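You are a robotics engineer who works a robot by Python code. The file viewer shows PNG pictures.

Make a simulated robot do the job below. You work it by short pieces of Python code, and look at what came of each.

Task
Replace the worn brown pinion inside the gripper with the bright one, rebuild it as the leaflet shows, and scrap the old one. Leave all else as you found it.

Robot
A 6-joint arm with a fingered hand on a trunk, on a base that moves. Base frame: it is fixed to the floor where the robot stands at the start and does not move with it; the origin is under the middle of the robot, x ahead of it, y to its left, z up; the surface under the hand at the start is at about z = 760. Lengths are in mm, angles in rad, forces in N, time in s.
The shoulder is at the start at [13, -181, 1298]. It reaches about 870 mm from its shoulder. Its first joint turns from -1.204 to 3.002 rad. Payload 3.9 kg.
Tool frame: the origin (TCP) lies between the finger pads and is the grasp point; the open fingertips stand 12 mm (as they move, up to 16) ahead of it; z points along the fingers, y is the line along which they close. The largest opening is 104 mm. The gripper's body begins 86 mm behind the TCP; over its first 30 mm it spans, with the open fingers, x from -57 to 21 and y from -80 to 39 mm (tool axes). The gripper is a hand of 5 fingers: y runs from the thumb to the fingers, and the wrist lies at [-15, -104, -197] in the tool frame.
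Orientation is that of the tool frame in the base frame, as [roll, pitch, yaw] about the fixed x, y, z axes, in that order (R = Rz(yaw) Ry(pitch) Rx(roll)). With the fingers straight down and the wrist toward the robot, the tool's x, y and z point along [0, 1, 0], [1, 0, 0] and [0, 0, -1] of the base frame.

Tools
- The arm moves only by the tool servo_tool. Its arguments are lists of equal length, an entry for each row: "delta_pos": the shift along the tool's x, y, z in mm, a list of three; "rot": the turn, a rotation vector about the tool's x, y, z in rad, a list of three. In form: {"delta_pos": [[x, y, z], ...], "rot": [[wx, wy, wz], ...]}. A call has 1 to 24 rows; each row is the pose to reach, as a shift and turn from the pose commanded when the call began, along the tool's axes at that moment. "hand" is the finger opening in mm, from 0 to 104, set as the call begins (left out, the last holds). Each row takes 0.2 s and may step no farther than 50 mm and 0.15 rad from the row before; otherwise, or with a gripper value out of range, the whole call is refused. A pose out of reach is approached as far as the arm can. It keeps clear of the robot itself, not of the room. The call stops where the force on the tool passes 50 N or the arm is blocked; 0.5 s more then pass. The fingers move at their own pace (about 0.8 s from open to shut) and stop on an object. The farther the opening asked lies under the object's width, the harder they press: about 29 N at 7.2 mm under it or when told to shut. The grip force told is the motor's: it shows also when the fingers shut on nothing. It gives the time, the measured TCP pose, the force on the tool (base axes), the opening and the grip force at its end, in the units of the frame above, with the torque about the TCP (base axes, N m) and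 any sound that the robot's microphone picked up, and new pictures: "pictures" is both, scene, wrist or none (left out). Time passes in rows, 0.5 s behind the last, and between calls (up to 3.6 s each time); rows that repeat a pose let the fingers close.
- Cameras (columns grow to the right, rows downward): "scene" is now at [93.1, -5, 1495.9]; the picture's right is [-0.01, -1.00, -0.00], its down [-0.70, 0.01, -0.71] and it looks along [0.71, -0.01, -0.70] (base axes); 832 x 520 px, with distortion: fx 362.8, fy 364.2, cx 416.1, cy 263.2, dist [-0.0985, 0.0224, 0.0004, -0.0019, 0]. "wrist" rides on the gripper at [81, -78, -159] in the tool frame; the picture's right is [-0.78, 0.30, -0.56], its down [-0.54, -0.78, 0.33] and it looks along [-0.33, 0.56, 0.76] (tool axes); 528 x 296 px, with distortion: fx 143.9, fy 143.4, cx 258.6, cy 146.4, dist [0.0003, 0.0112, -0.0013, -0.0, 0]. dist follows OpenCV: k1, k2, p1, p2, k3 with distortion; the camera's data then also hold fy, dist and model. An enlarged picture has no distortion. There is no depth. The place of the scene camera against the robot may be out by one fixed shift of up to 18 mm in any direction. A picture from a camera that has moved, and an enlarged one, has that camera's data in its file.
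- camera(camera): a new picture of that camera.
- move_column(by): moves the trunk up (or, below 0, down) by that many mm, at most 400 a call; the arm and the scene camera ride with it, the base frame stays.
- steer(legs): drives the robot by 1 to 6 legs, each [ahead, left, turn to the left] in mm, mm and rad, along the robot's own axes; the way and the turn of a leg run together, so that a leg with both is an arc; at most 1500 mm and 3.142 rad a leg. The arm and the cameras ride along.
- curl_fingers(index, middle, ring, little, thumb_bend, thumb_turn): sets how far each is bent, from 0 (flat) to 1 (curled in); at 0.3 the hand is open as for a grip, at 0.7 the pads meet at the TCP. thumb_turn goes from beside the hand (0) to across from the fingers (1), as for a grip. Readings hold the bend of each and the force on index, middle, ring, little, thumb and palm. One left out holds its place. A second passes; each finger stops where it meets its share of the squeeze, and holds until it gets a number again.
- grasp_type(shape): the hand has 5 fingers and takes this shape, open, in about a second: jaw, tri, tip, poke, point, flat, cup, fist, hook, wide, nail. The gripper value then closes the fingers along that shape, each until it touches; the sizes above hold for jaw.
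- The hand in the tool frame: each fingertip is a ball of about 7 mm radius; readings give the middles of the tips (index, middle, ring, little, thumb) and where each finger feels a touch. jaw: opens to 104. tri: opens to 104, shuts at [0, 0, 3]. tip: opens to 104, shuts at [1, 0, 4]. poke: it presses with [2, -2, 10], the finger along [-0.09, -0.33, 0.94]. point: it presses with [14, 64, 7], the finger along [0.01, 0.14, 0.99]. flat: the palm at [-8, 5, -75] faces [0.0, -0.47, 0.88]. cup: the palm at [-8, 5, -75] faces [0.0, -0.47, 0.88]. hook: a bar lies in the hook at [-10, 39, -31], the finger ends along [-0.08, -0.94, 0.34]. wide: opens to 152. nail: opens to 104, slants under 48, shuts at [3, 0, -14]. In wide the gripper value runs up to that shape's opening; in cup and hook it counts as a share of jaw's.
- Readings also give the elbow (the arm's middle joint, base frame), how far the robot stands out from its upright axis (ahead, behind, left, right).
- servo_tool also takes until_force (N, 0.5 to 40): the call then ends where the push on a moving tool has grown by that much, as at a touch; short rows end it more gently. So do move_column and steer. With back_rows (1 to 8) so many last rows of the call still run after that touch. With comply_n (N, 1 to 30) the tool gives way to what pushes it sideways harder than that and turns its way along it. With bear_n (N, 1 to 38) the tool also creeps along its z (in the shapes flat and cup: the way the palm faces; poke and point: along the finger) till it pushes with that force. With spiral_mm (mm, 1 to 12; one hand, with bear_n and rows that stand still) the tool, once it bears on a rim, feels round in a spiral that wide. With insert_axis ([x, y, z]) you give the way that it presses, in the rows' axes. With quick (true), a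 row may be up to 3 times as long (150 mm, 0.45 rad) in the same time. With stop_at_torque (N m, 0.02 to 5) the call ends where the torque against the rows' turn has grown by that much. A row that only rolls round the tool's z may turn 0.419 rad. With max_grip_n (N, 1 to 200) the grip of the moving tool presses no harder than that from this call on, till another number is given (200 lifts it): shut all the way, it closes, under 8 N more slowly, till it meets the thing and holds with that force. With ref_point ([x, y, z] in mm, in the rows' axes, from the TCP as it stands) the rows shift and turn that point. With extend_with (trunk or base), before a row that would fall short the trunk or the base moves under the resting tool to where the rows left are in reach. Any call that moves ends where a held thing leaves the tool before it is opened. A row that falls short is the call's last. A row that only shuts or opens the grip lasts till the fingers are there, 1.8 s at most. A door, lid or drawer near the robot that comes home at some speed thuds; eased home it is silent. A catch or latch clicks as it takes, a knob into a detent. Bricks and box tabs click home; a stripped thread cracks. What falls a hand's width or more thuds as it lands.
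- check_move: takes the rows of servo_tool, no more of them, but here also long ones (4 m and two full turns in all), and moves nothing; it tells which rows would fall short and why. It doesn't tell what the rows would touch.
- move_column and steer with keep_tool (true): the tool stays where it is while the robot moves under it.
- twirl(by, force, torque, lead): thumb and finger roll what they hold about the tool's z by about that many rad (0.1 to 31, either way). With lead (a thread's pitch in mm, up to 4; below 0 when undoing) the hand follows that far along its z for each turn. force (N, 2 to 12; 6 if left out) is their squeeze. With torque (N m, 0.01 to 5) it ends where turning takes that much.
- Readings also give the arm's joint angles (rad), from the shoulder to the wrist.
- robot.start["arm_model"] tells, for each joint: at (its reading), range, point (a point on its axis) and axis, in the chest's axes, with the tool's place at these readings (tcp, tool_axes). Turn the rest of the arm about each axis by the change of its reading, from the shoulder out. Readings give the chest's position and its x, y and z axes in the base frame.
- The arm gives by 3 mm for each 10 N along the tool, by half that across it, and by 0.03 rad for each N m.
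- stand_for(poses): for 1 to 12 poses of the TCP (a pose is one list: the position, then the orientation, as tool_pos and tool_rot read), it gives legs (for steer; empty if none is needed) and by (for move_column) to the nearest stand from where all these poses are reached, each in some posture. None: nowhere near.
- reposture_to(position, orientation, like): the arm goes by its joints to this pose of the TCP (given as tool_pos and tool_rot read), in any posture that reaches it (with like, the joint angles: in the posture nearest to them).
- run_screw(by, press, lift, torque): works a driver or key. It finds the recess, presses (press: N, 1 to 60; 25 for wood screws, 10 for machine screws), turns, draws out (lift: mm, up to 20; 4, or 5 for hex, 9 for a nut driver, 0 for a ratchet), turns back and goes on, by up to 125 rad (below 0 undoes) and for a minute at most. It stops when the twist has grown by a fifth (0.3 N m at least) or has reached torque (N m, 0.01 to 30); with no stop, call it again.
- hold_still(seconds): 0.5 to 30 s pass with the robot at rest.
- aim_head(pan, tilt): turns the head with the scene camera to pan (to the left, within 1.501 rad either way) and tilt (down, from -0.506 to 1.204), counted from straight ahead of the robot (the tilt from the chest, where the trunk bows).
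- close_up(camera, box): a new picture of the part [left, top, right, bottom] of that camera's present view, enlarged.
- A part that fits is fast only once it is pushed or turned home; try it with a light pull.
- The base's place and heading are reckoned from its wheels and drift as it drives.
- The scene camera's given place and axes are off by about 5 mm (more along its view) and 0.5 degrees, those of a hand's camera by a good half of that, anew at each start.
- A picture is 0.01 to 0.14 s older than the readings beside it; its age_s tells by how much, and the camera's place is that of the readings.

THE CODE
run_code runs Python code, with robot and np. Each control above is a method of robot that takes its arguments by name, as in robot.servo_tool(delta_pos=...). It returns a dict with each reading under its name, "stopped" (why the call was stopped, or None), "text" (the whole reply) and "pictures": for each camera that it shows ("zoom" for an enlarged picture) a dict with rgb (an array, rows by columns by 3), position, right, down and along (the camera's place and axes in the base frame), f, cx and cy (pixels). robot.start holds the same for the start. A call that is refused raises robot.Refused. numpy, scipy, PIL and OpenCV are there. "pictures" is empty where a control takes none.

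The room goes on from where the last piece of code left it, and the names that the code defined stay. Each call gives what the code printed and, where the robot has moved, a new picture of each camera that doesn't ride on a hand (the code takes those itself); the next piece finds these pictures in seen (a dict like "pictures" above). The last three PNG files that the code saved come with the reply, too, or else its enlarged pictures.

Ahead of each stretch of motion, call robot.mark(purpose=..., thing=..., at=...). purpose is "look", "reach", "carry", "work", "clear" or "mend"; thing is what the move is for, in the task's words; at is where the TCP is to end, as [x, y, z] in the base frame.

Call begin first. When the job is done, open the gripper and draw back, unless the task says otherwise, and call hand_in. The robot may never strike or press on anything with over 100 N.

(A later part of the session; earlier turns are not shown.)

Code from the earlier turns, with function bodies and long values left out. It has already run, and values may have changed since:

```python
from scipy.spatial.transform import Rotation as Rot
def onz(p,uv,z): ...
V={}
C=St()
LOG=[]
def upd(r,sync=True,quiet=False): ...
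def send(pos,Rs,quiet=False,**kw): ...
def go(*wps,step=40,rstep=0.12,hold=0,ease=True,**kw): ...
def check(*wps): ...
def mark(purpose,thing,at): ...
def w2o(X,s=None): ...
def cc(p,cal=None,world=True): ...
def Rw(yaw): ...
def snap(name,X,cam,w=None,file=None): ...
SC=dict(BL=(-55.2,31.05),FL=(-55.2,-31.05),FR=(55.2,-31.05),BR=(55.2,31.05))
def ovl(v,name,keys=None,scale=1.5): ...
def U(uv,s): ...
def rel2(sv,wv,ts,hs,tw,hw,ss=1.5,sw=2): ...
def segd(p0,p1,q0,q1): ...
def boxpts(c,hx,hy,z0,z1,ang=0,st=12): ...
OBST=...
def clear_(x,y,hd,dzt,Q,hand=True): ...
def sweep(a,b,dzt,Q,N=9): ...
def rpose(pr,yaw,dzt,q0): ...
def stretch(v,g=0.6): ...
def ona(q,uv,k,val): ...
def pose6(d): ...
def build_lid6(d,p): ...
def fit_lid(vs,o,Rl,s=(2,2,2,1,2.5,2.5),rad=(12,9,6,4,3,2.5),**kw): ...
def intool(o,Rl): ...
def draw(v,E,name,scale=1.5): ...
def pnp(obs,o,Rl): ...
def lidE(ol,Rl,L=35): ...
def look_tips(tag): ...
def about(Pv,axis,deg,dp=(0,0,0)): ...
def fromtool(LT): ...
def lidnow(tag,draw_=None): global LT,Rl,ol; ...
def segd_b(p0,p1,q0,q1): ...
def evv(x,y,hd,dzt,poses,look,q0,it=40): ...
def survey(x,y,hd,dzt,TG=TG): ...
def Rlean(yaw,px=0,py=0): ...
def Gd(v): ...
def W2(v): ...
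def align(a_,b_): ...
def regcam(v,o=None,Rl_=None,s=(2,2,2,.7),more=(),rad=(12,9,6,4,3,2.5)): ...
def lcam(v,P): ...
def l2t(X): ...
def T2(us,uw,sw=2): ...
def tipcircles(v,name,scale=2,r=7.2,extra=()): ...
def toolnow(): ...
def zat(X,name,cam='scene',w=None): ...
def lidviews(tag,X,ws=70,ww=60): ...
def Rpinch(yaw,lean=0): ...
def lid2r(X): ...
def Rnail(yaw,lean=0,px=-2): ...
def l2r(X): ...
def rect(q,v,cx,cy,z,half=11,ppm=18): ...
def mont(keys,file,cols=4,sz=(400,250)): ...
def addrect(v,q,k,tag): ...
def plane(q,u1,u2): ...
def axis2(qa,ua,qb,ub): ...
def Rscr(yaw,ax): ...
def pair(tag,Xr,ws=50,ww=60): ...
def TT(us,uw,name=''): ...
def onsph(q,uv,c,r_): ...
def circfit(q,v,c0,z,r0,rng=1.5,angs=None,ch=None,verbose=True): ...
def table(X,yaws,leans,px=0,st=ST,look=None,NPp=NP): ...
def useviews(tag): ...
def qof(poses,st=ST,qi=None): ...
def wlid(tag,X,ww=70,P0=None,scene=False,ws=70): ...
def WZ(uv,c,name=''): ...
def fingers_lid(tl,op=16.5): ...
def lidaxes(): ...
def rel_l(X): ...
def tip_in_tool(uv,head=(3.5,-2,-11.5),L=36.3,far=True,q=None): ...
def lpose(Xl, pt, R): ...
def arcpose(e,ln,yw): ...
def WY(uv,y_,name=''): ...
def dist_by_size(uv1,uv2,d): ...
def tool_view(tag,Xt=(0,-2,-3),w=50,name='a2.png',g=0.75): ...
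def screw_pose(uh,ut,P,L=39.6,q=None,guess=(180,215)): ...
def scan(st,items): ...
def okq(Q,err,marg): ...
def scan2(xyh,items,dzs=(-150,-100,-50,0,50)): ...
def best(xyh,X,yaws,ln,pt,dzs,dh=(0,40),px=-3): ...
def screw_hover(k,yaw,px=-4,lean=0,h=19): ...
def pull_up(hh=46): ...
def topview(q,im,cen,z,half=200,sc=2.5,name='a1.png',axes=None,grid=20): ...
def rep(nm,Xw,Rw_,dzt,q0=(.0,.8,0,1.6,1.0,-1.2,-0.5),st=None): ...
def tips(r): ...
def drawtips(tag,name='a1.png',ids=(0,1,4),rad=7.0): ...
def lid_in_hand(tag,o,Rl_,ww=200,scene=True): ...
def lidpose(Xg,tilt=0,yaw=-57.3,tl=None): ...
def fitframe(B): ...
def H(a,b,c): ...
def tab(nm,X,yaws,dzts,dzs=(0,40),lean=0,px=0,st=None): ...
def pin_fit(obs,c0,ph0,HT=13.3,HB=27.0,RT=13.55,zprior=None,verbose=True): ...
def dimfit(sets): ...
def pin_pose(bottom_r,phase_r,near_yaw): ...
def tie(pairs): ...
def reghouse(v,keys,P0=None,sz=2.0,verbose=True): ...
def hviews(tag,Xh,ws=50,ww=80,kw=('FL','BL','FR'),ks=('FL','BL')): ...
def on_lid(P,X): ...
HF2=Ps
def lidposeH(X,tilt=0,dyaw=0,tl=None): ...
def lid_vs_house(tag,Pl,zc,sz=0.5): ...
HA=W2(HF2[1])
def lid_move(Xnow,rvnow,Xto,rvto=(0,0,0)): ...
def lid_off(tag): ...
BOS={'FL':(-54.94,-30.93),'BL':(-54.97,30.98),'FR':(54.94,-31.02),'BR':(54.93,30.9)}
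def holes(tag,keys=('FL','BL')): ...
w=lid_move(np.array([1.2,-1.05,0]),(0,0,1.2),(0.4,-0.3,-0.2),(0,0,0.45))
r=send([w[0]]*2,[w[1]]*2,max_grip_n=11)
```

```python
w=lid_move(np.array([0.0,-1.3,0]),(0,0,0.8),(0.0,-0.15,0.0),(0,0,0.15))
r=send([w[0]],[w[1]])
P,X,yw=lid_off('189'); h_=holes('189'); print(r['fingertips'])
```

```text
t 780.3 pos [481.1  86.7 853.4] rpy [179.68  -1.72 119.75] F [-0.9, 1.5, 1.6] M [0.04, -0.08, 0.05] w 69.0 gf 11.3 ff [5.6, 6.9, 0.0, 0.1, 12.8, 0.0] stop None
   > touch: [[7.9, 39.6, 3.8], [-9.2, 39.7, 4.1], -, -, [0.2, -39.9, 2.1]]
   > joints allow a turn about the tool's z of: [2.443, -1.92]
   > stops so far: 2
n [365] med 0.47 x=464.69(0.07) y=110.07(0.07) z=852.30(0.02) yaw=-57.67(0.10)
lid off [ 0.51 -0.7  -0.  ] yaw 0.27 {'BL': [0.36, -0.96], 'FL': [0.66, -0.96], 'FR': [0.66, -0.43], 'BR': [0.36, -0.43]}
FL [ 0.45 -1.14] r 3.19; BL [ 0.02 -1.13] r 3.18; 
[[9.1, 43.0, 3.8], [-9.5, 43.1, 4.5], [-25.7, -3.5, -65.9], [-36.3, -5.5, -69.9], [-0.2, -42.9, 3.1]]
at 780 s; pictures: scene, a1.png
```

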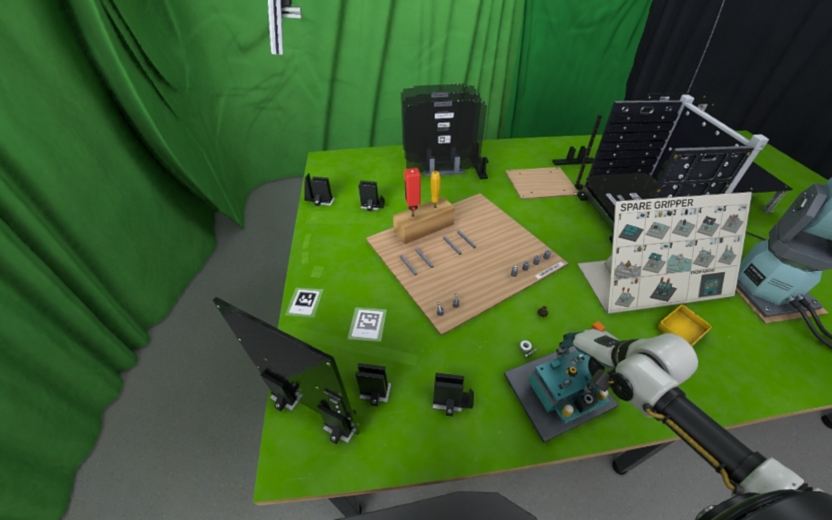

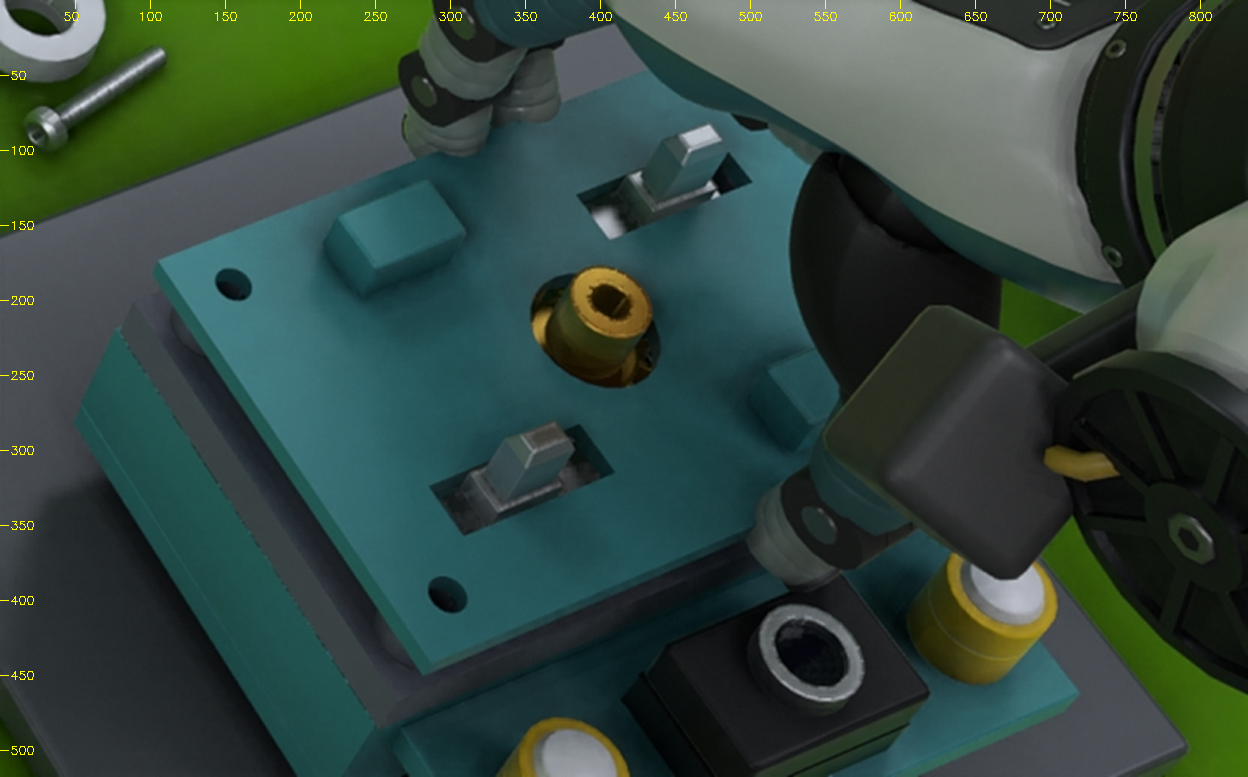

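```python
w=lid_move(np.array([0.4,-0.8,0]),(0,0,0.3),(0.1,-0.1,0.0),(0,0,0.05))
r=send([w[0]],[w[1]])
P,X,yw=lid_off('190'); h_=holes('190')
if np.hypot(*X[:2])<0.6 and abs(yw)<0.4:
    mark('clear','gripper lid',C.p+[0,0,30])
    r=send([C.p.copy()]*2,[C.R]*2,hand=83)
    P,X,yw=lid_off('191'); h_=holes('191'); print(r['fingertips'])
```

```text
t 780.7 pos [481.   87.2 853.3] rpy [179.68  -1.72 119.75] F [-0.1, 0.1, 1.4] M [0.02, -0.09, 0.02] w 68.8 gf 10.8 ff [5.6, 6.5, 0.1, 0.0, 12.4, 0.0] stop None
   > touch: [[8.5, 40.1, 3.2], [-9.2, 39.6, 4.0], -, -, [-0.4, -40.2, 2.4]]
   > joints allow a turn about the tool's z of: [2.443, -1.92]
   > stops so far: 2
n [367] med 0.48 x=464.45(0.07) y=110.62(0.07) z=852.29(0.02) yaw=-58.30(0.10)
lid off [-0.08 -0.61 -0.  ] yaw -0.35 {'BL': [0.11, -0.27], 'FL': [-0.27, -0.27], 'FR': [-0.27, -0.94], 'BR': [0.1, -0.94]}
FL [-0.47 -0.42] r 3.19; BL [-0.24 -0.42] r 3.19;
at 781 s; pictures: scene, a1.png
```

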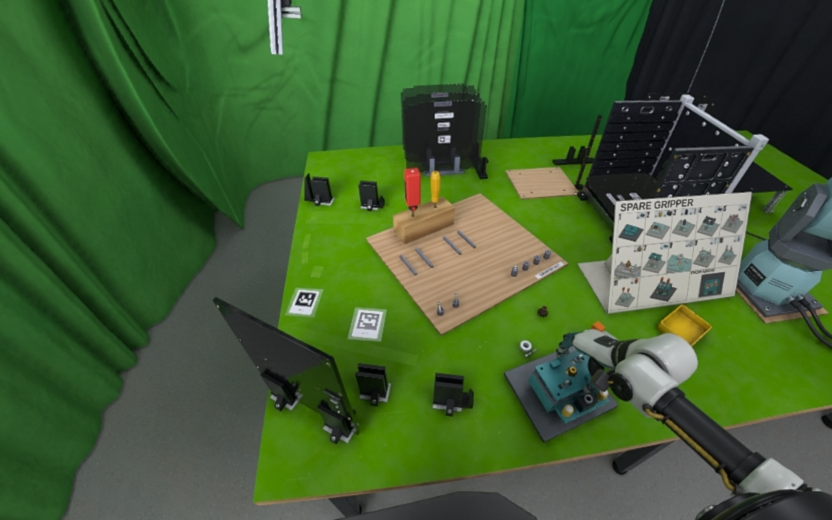

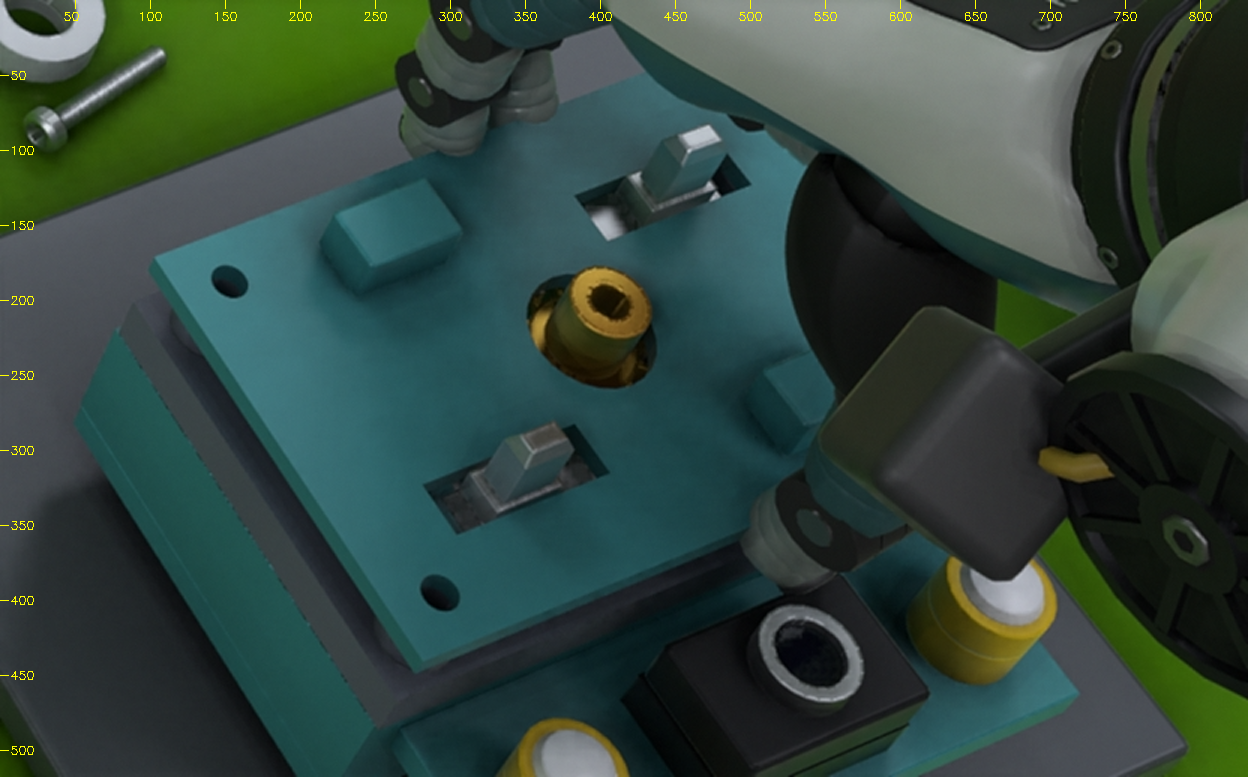

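```python
mark('clear','gripper lid',C.p+[0,0,30])
r=send([C.p+HA@np.array([0,0.15,0.1])]*2,[C.R]*2,hand=83)
P,X,yw=lid_off('191'); h_=holes('191'); print(r['fingertips'])
b=snap('sB191',w2o(np.array([560,185,765.])),'scene',w=40); ovl(b,'a2.png',keys=['x'])
```

```text
t 782.3 pos [481.4  89.8 852.9] rpy [179.79  -1.83 119.75] F [2.7, 0.9, 1.1] M [0.0, 0.04, 0.01] w 83.1 gf 0.1 ff [0.0, 0.0, 0.0, 0.0, 3.2, 0.0] stop None
   > touch: [-, -, -, -, [3.5, -54.7, 5.9]]
   > joints allow a turn about the tool's z of: [2.443, -1.92]
   > stops so far: 2
n [397] med 0.46 x=465.36(0.07) y=112.01(0.07) z=852.29(0.02) yaw=-57.87(0.10)
lid off [-0.78  0.9  -0.  ] yaw 0.08 {'BL': [-0.82, 0.82], 'FL': [-0.74, 0.82], 'FR': [-0.74, 0.97], 'BR': [-0.82, 0.97]}
FL [-0.99  0.64] r 3.20; BL [-1.13  0.73] r 3.20; 
[[7.6, 48.5, 4.5], [-8.5, 48.8, 3.8], [-25.2, -7.0, -55.6], [-36.5, -7.2, -62.0], [-0.5, -47.2, 3.5]]
at 782 s; pictures: scene, a1.png, a2.png
```

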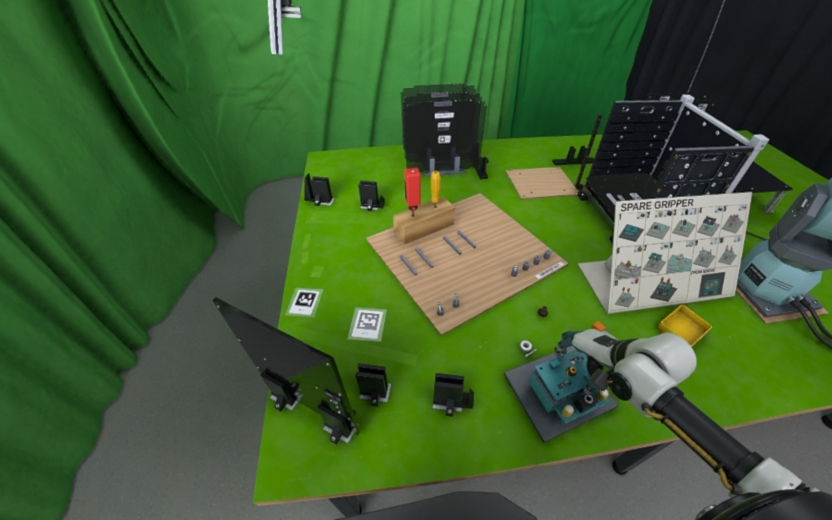

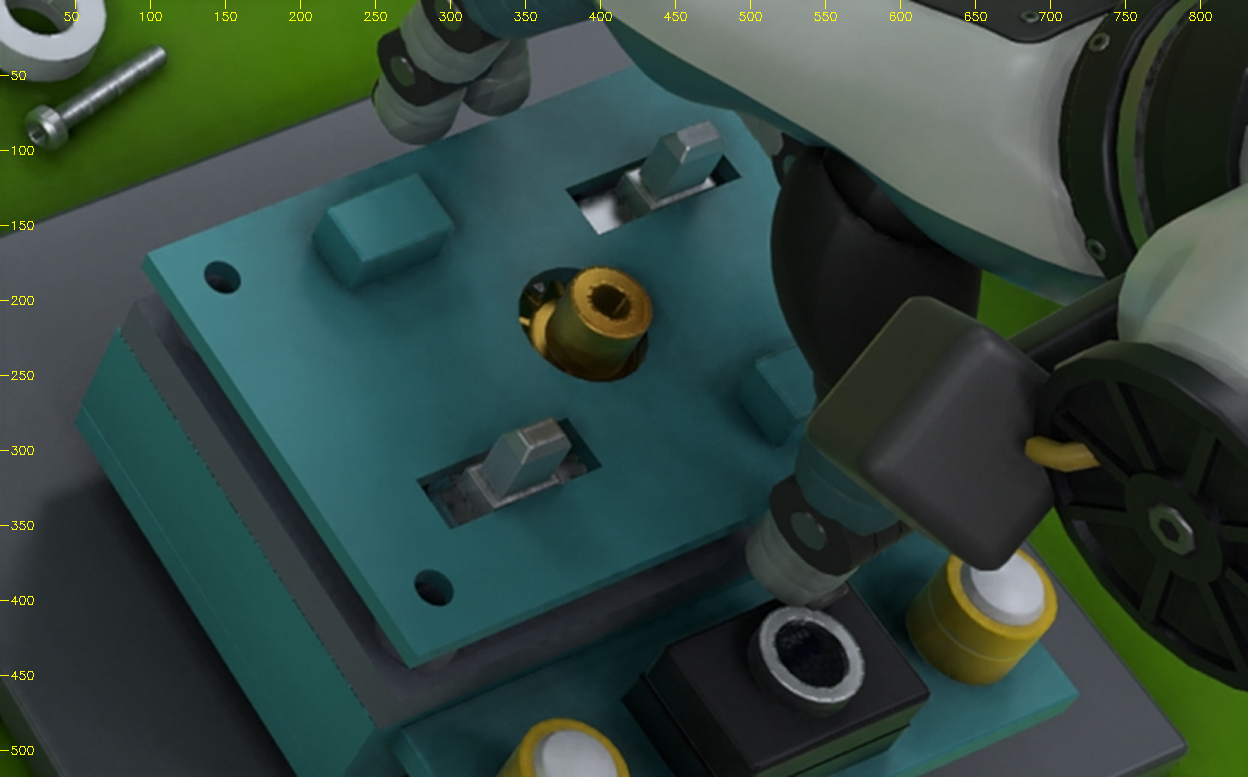

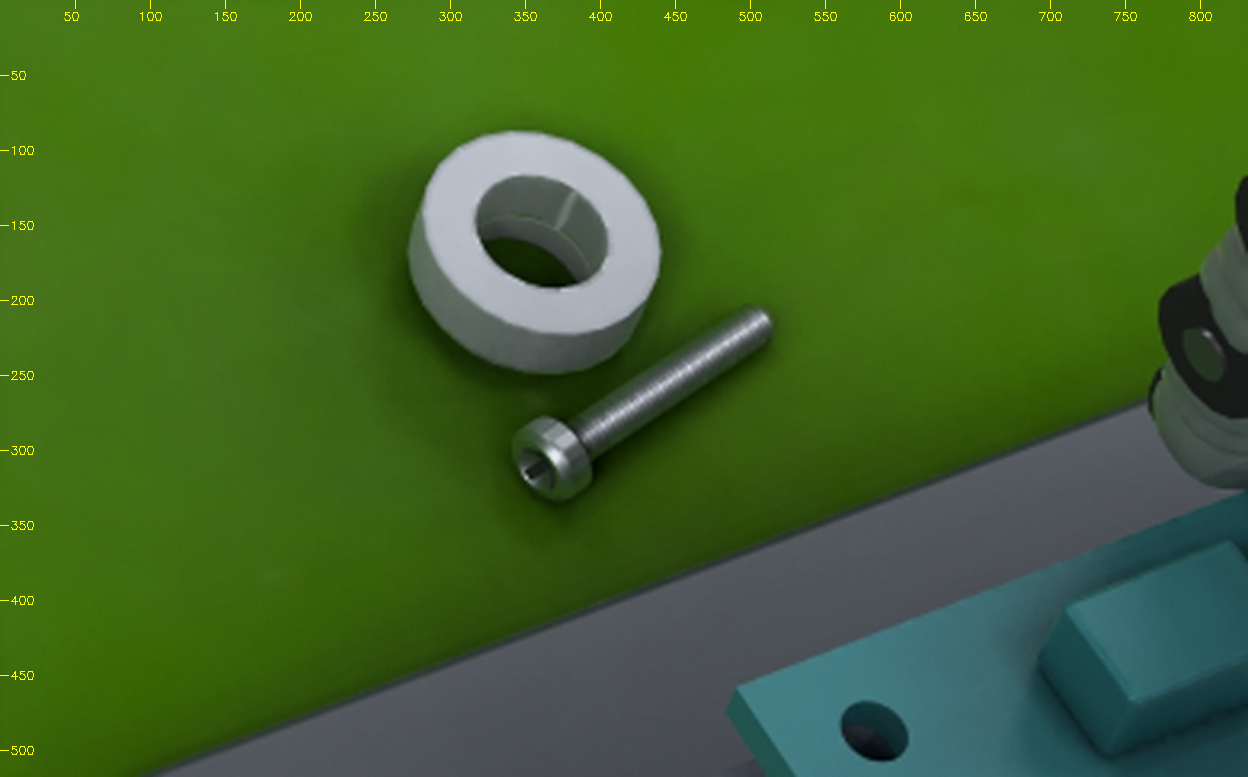

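```python
p0=C.p+HA@np.array([0.6,-0.2,2.2])
mark('mend','gripper lid',p0)
r=send([p0],[C.R],quiet=True)
r=send([p0]*2,[C.R]*2,hand=70,max_grip_n=8)
P,X,yw=lid_off('192'); h_=holes('192'); print(r['fingertips'])
```

```text
t 784.3 pos [482.5  87.7 855. ] rpy [179.85  -1.83 119.63] F [0.0, 0.9, 0.1] M [-0.01, 0.01, 0.01] w 77.7 gf 7.8 ff [3.7, 4.0, 0.1, 0.1, 7.2, 0.0] stop None
   > mean force: [1.04, 0.52, 0.25]
   > touch: [[8.6, 38.3, 3.6], [-9.5, 39.0, 3.4], -, -, [-0.7, -40.2, 3.0]]
   > joints allow a turn about the tool's z of: [2.443, -1.92]
   > stops so far: 2
n [385] med 0.45 x=463.52(0.07) y=110.99(0.07) z=852.29(0.02) yaw=-57.98(0.09)
lid off [-0.9 -1.2 -0. ] yaw -0.03 {'BL': [-0.88, -1.17], 'FL': [-0.91, -1.17], 'FR': [-0.91, -1.23], 'BR': [-0.88, -1.23]}
FL [-1.14 -1.36] r 3.19; BL [-1.21 -1.32] r 3.19; 
[[9.2, 43.4, 3.5], [-9.9, 43.2, 4.0], [-25.4, -6.7, -62.8], [-35.6, -6.7, -68.2], [0.0, -47.0, 3.1]]
at 784 s; pictures: scene, a1.png
```

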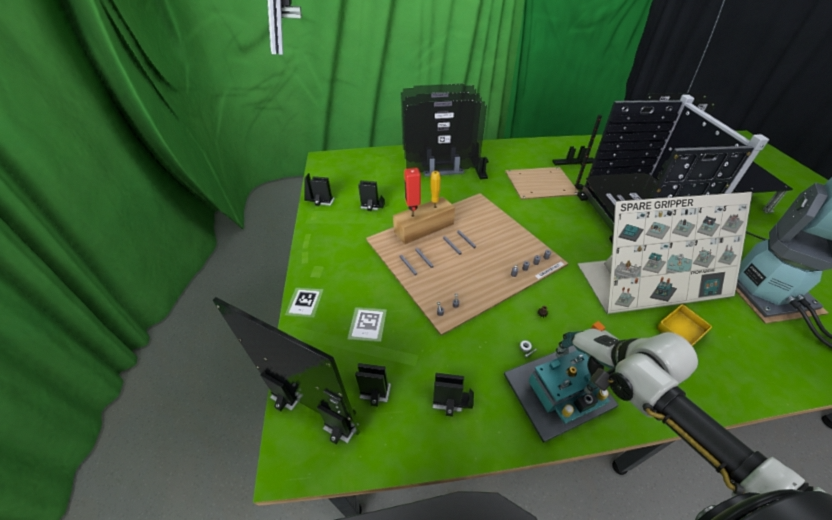

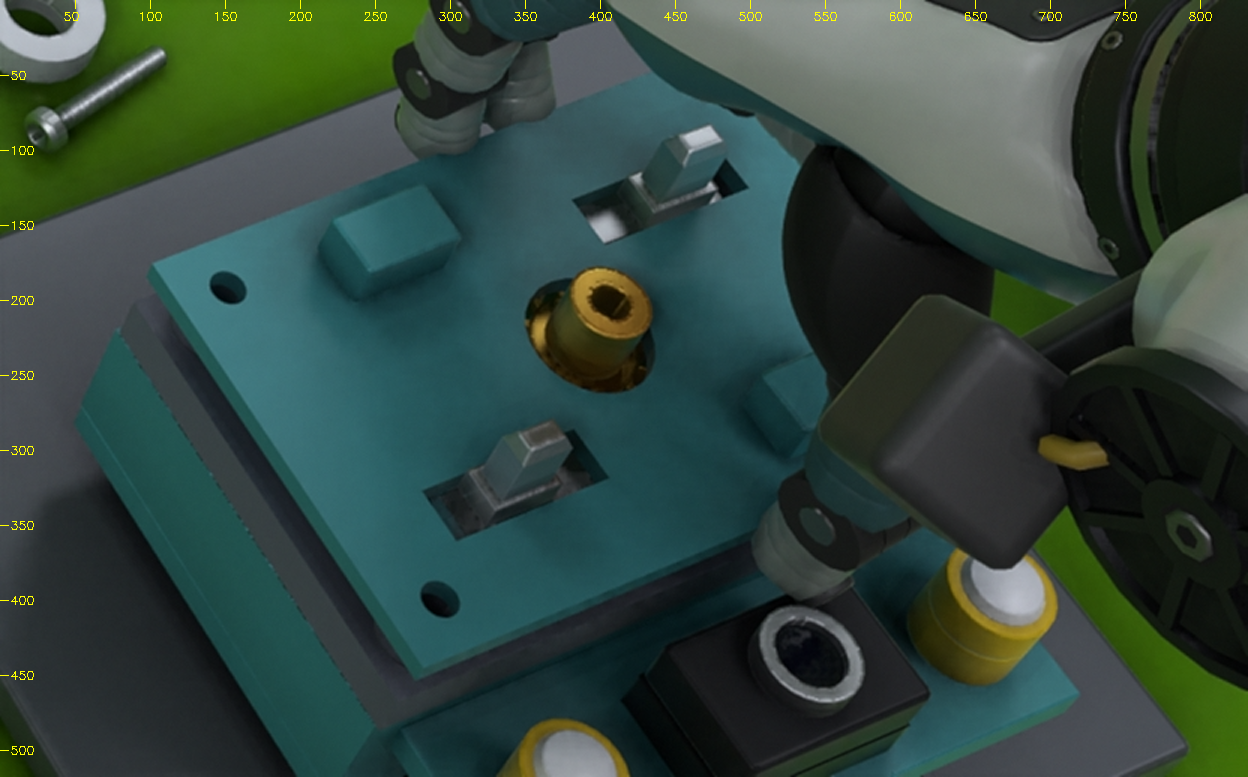

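```python
p0=C.p+HA@np.array([1.0,1.05,0.0])
r=send([p0],[C.R])
P,X,yw=lid_off('193'); h_=holes('193')
```

```text
t 785.5 pos [482.9  87.  855.4] rpy [179.85  -1.83 119.63] F [-0.2, -1.1, -0.1] M [-0.02, 0.02, 0.0] w 77.4 gf 8.0 ff [3.5, 3.8, 0.0, 0.0, 7.5, 0.0] stop None
   > touch: [[9.6, 39.1, 4.4], [-9.1, 38.7, 3.7], -, -, [-0.2, -40.9, 1.8]]
   > joints allow a turn about the tool's z of: [2.443, -1.92]
   > stops so far: 2
n [385] med 0.42 x=465.65(0.06) y=109.82(0.07) z=852.30(0.02) yaw=-57.89(0.09)
lid off [ 1.22 -0.02 -0.  ] yaw 0.06 {'BL': [1.19, -0.08], 'FL': [1.26, -0.08], 'FR': [1.26, 0.04], 'BR': [1.19, 0.04]}
FL [ 0.95 -0.29] r 3.21; BL [ 0.98 -0.12] r 3.19;
at 786 s; pictures: scene, a1.png
```

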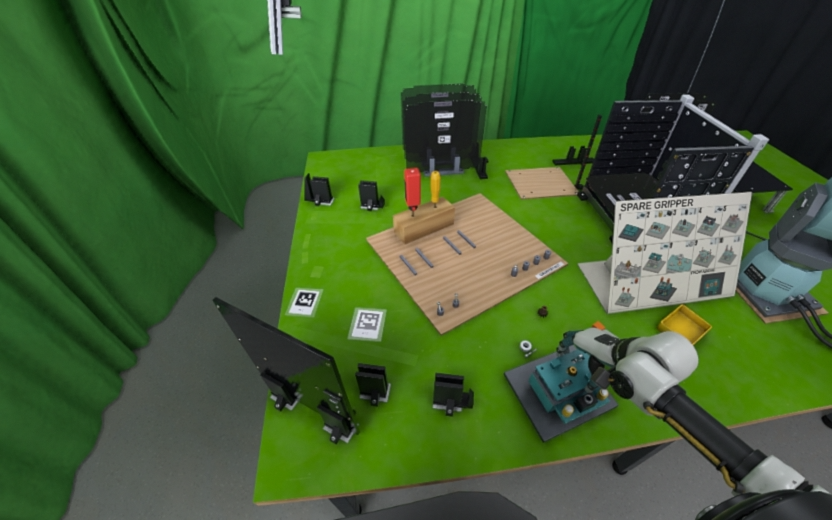

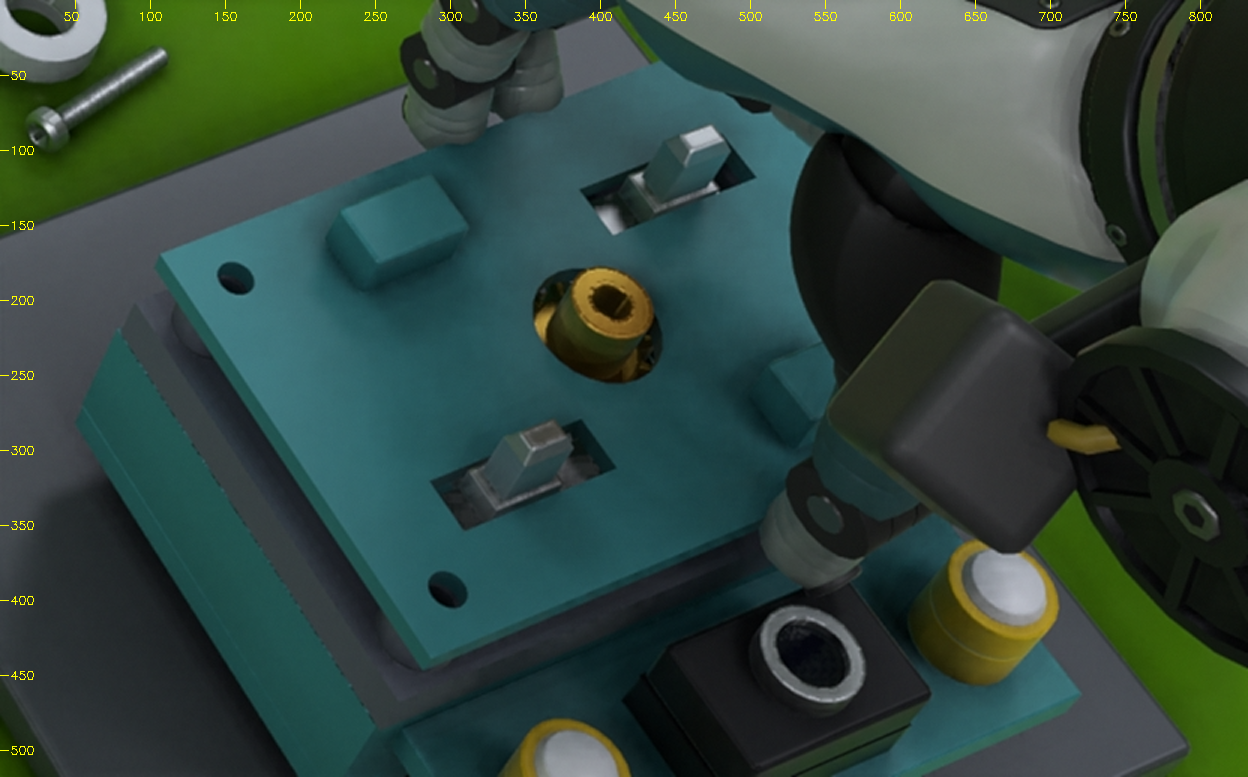

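```python
p0=C.p+HA@np.array([-0.55,0.0,-0.4])
r=send([p0],[C.R])
P,X,yw=lid_off('194'); h_=holes('194')
if np.hypot(*X[:2])<0.75 and abs(yw)<0.45:
    mark('clear','gripper lid',C.p+[0,0,30])
    r=send([C.p.copy()]*2,[C.R]*2,hand=84)
    P,X,yw=lid_off('195'); h_=holes('195'); print(r['fingertips'])
```

```text
t 785.8 pos [482.9  87.  855.4] rpy [179.85  -1.95 119.63] F [0.7, -0.3, 0.5] M [0.02, 0.02, 0.02] w 77.4 gf 8.6 ff [3.6, 3.8, 0.0, 0.0, 7.4, 0.0] stop None
   > touch: [[8.9, 39.5, 3.7], [-9.1, 39.2, 4.4], -, -, [0.3, -39.9, 1.8]]
   > joints allow a turn about the tool's z of: [2.443, -1.92]
   > stops so far: 2
n [385] med 0.41 x=465.80(0.06) y=109.83(0.07) z=852.30(0.02) yaw=-57.88(0.09)
lid off [ 1.3   0.11 -0.  ] yaw 0.07 {'BL': [1.26, 0.04], 'FL': [1.34, 0.04], 'FR': [1.34, 0.18], 'BR': [1.26, 0.18]}
FL [ 1.02 -0.16] r 3.20; BL [1.05 0.01] r 3.20;
at 786 s; pictures: scene, a1.png
```

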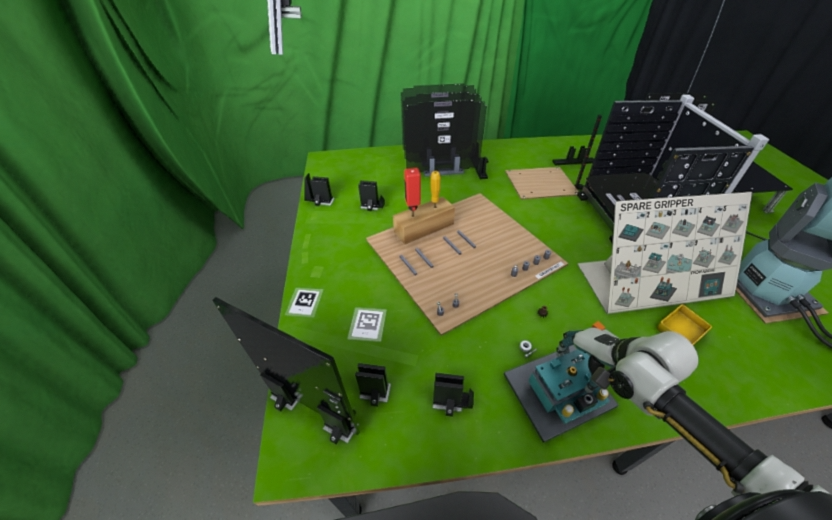

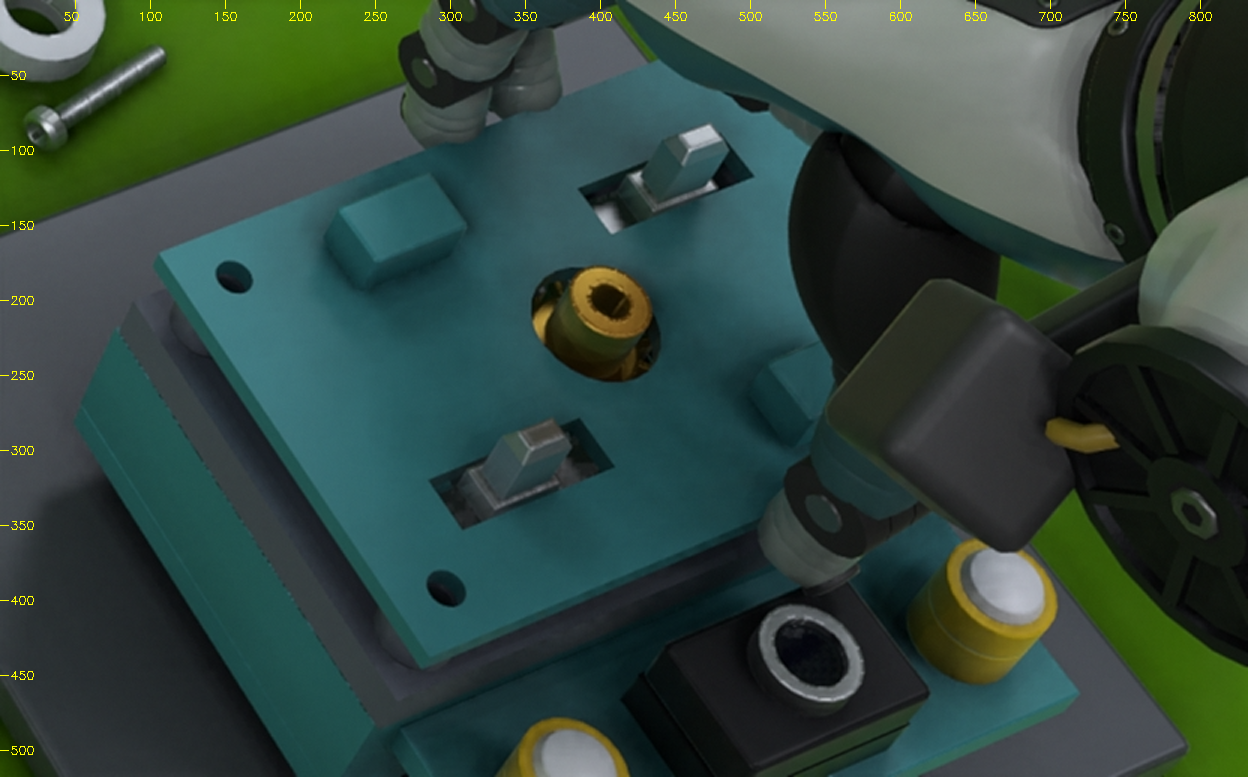

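```python
p0=C.p+HA@np.array([-0.5,0.0,-0.3])
r=send([p0]*2,[C.R]*2)
P,X,yw=lid_off('194'); h_=holes('194')
if np.hypot(*X[:2])<0.8 and abs(yw)<0.45:
    mark('clear','gripper lid',C.p+[0,0,30])
    r=send([C.p.copy()]*2,[C.R]*2,hand=84)
    P,X,yw=lid_off('195'); h_=holes('195'); print(r['fingertips'])
```

```text
t 786.6 pos [482.7  87.7 853.9] rpy [179.74  -1.83 119.63] F [0.9, 0.0, 0.0] M [-0.02, 0.01, 0.01] w 77.4 gf 7.7 ff [3.5, 3.8, 0.0, 0.1, 7.4, 0.1] stop None
   > touch: [[9.4, 39.4, 3.7], [-9.1, 38.9, 4.1], -, -, [-0.1, -40.9, 2.1]]
   > joints allow a turn about the tool's z of: [2.443, -1.92]
   > stops so far: 2
n [381] med 0.46 x=464.48(0.07) y=110.42(0.07) z=852.30(0.02) yaw=-57.96(0.09)
lid off [ 0.1  -0.69 -0.  ] yaw -0.02 {'BL': [0.11, -0.67], 'FL': [0.09, -0.67], 'FR': [0.09, -0.71], 'BR': [0.11, -0.71]}
FL [-0.19 -0.87] r 3.21; BL [-0.14 -0.74] r 3.20; 
t 787.8 pos [483.   87.9 854.3] rpy [179.74  -1.95 119.63] F [0.6, -0.5, 0.7] M [0.01, -0.02, -0.02] w 82.7 gf 0.1 ff [0.1, 0.1, 0.0, 0.0, 1.6, 0.0] stop None
   > mean force: [0.22, 0.25, -0.68]
   > touch: [-, -, -, -, [3.4, -53.1, 5.6]]
   > joints allow a turn about the tool's z of: [2.443, -1.92]
   > stops so far: 2
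n [400] med 0.50 x=464.65(0.06) y=110.59(0.07) z=852.29(0.02) yaw=-58.06(0.09)
lid off [ 0.05 -0.46 -0.  ] yaw -0.11 {'BL': [0.11, -0.35], 'FL': [-0.01, -0.35], 'FR': [-0.01, -0.56], 'BR': [0.11, -0.56]}
FL [-0.22 -0.54] r 3.20; BL [-0.22 -0.49] r 3.21; 
[[8.7, 47.2, 4.2], [-8.9, 47.0, 4.2], [-26.7, -3.6, -65.8], [-36.2, -6.3, -71.1], [0.2, -49.3, 2.8]]
at 788 s; pictures: scene, a1.png
```

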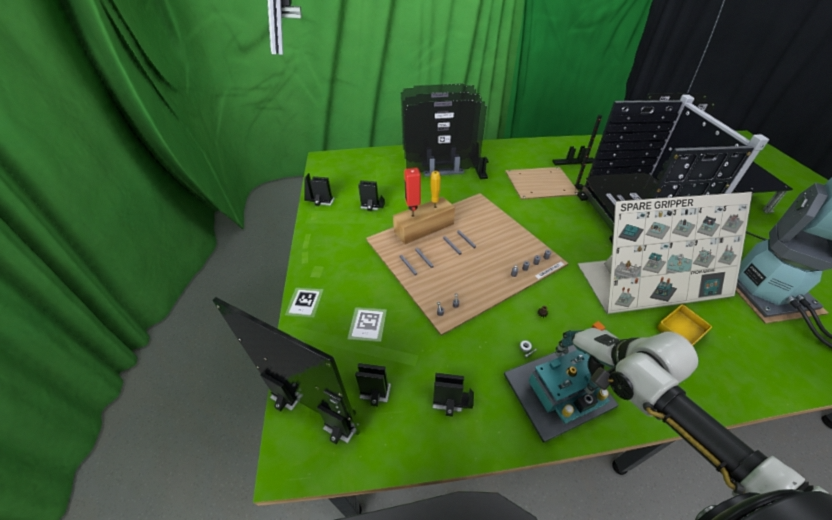

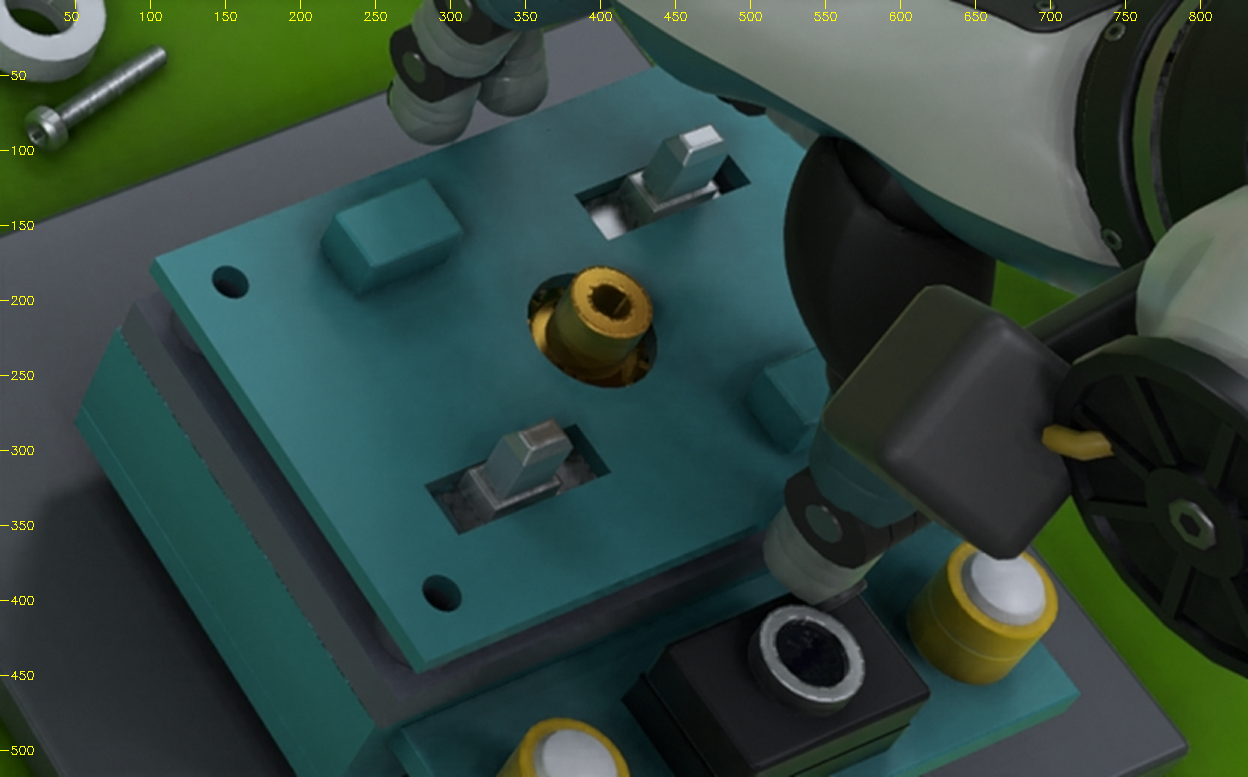

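```python
v=V['sB191']; q=cc(v)
for z in (770,772,774):
    X=onz(q,U((542,232),1.5),z); c_,r_=circfit(q,v,X,z,13.4,rng=1.0,angs=np.arange(-60,100,5)); c2,r2=circfit(q,v,X,z,7.5,rng=1.0)
print('front top',[ (z,onz(q,U((560,333),1.5),z).round(1)) for z in (772,)],'front bottom',[(z,onz(q,U((548,374),1.5),z).round(1)) for z in (761,763,765)])
SHd=onz(q,U((553,459),1.5),764); STp=onz(q,U((757,324),1.5),762); print('screw head',SHd,'tip',STp)
BRG=onz(q,U((542,232),1.5),772); 
for X in (SHd,STp): d=X-BRG; print(np.degrees(np.arctan2(d[1],d[0]))%360,np.hypot(d[0],d[1]))
tab('brg',BRG+[0,0,1],(45,55,65,195,205,215),(48,10,-30))
tab('hub',H(0,0,12),(125,160,180,200),(48,10))
```

```text
centre [568.52 189.14] r 13.534 med 0.040
centre [568.6  189.13] r 7.542 med 0.021
centre [567.19 189.57] r 13.497 med 0.040
centre [567.27 189.56] r 7.523 med 0.021
centre [565.85 189.99] r 13.466 med 0.040
centre [565.93 189.98] r 7.503 med 0.021
front top [(772, array([554. , 187.6, 772. ]))] front bottom [(761, array([555.3, 186.7, 761. ])), (763, array([554. , 187.1, 763. ])), (765, array([552.8, 187.5, 765. ]))]
screw head [542.27 186.91 764.  ] tip [566.08 162.96 762.  ]
185.8811689766266 25.008112089407888
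267.70101433149887 26.53539577443527
brg 48 45:s85/v-27/c16 55:s85/v-41/c9 65:s82/v-32/c4 195:-- 205:-- 215:--
brg 10 45:s95/v-27/c16 55:s94/v-38/c9 65:s92/v-30/c4 195:-- 205:-- 215:--
brg -30 45:s102/v-26/c16 55:s101/v-32/c9 65:s99/v-25/c4 195:s40/v24/c34 205:s21/v22/c44 215:--
hub 48 125:s33/v12/c87 160:s44/v28/c87 180:s54/v24/c87 200:s61/v15/c87
hub 10 125:-- 160:s12/v29/c87 180:s41/v25/c87 200:s55/v16/c87
at 788 s; pictures: none, as the robot has not moved
```

```python
BRG=np.array([567.2,189.6,772.])
print({k:(len(O),O.min(0).round(0).tolist(),O.max(0).round(0).tolist()) for k,O in OBST.items()})
for y_,dzt in ((60,48),(60,10),(200,-30),(200,-20),(200,-10),(203,-30)):
    rep('b%d'%y_,BRG+[0,0,1],Rlean(y_),dzt,q0=(.3,.5,0,1.5,.5,-1.2,-np.radians(y_-123)*.8))
for y_,dzt in ((200,-30),(200,-20),(190,-20)):
    for dz in (12,45): rep('h%d'%y_,H(0,0,dz),Rlean(y_),dzt,q0=(.3,.5,0,1.5,.5,-1.2,-np.radians(y_-123)*.8))
```

```text
{'A': (160, [359.0, 303.0, 760.0], [411.0, 397.0, 900.0]), 'B': (140, [360.0, 478.0, 760.0], [410.0, 562.0, 900.0]), 'plate': (440, [260.0, 529.0, 760.0], [350.0, 751.0, 1060.0]), 'grip': (528, [363.0, 12.0, 760.0], [543.0, 197.0, 875.0]), 'table': (450, [126.0, -369.0, 760.0], [730.0, 760.0, 760.0]), 'drv': (200, [905.0, 523.0, 760.0], [955.0, 573.0, 997.0]), 'ydrv': (63, [973.0, 473.0, 760.0], [1001.0, 501.0, 967.0]), 'leaf': (100, [720.0, -279.0, 760.0], [966.0, 28.0, 1015.0])}
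b60      48 err 0.0 marg 0.55 sv 84 vis -41 [ 0.22  0.15  0.    1.13 -0.43 -0.98  1.11] {'A': 59, 'grip': 6}
b60      10 err 0.0 marg 0.57 sv 94 vis -37 [ 0.2   0.17  0.    1.29 -0.38 -1.11  1.04] {'A': 54, 'grip': 6}
b200     -30 err 0.0 marg 0.33 sv 32 vis 23 [ 0.7   0.47  0.    0.75  0.98 -1.68 -1.84] {'grip': 39}
b200     -20 err 0.0 marg 0.37 sv 23 vis 23 [ 0.75  0.46  0.    0.64  0.95 -1.64 -1.9 ] {'grip': 39}
b200     -10 err 0.0 marg 0.36 sv 4 vis 23 [ 0.86  0.44  0.    0.4   0.9  -1.56 -2.01] {'grip': 39}
b203     -30 err 0.0 marg 0.32 sv 26 vis 23 [ 0.75  0.46  0.    0.68  0.95 -1.69 -1.91] {'grip': 42}
h200     -30 err 0.0 marg 0.46 sv 54 vis 17 [ 0.05  1.02  0.    1.64  1.66 -1.55 -1.44] {'grip': 87}
h200     -30 err 0.0 marg 0.49 sv 46 vis 18 [ 0.03  1.12  0.    1.7   1.76 -1.52 -1.39] {}
h200     -20 err 0.0 marg 0.44 sv 56 vis 17 [ 0.06  0.98  0.    1.62  1.63 -1.56 -1.45] {'grip': 87}
h200     -20 err 0.0 marg 0.47 sv 49 vis 18 [ 0.04  1.08  0.    1.68  1.72 -1.54 -1.4 ] {}
h190     -20 err 0.0 marg 0.64 sv 51 vis 21 [-0.05  1.07  0.    1.68  1.69 -1.36 -1.32] {'grip': 87}
h190     -20 err 0.0 marg 0.70 sv 41 vis 22 [-0.08  1.19  0.    1.74  1.8  -1.31 -1.28] {}
at 788 s; pictures: none, as the robot has not moved
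```

```python
Rb=Rw(201); hov=w2o(BRG)+[0,0,20]-Rb@np.array([0,0.5,0]); up=hov+[0,0,80]
wps=[(C.p+[0,0,40],C.R),((C.p+up)/2+[0,0,40],Rw(160)),(up,Rb)]
t=check(*wps)
if 'every row' in t:
    mark('reach','white bearing',hov-[0,0,19])
    r=go((C.p+[0,0,14],),step=8,ease=False,quiet=True)
    P,X,yw=lid_off('196')
    r=go(*wps,step=40,rstep=0.14,hand=36,max_grip_n=10)
    r=upd(robot.move_column(by=-80))
    print(r['joint angles'],r['fingertips'])
    pair('197',w2o(BRG),ws=60,ww=100)
```

```text
every row is in reach
n [415] med 0.51 x=464.58(0.07) y=110.62(0.07) z=852.29(0.02) yaw=-58.12(0.09)
lid off [-0.02 -0.5  -0.  ] yaw -0.17 {'BL': [0.07, -0.33], 'FL': [-0.11, -0.33], 'FR': [-0.11, -0.66], 'BR': [0.07, -0.66]}
t 792.3 pos [582.3 170.5 871.1] rpy [-179.79   -0.23 -161.12] F [0.8, 0.0, 0.3] M [0.01, 0.01, 0.01] w 36.7 gf 0.0 ff [0.0, 0.0, 0.1, 0.0, 0.1, 0.1] stop None
   > joints allow a turn about the tool's z of: [4.189, -0.175]
   > stops so far: 2
t 793.9 pos [582.7 171.8 791.7] rpy [-179.79   -0.23 -161.12] F [0.4, -0.2, -0.1] M [-0.03, 0.01, -0.02] w 36.7 gf 0.0 ff [0.0, 0.0, 0.1, 0.1, 0.0, 0.1] stop None
   > stops so far: 2
[0.684, 0.482, 0.0, 0.866, 0.997, -1.738, -1.773] [[8.6, 23.8, 4.1], [-8.5, 24.6, 3.7], [-25.0, -6.6, -56.4], [-37.2, -8.3, -62.3], [-0.2, -25.8, 2.9]]
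at 794 s; pictures: scene, a1.png, a2.png
```

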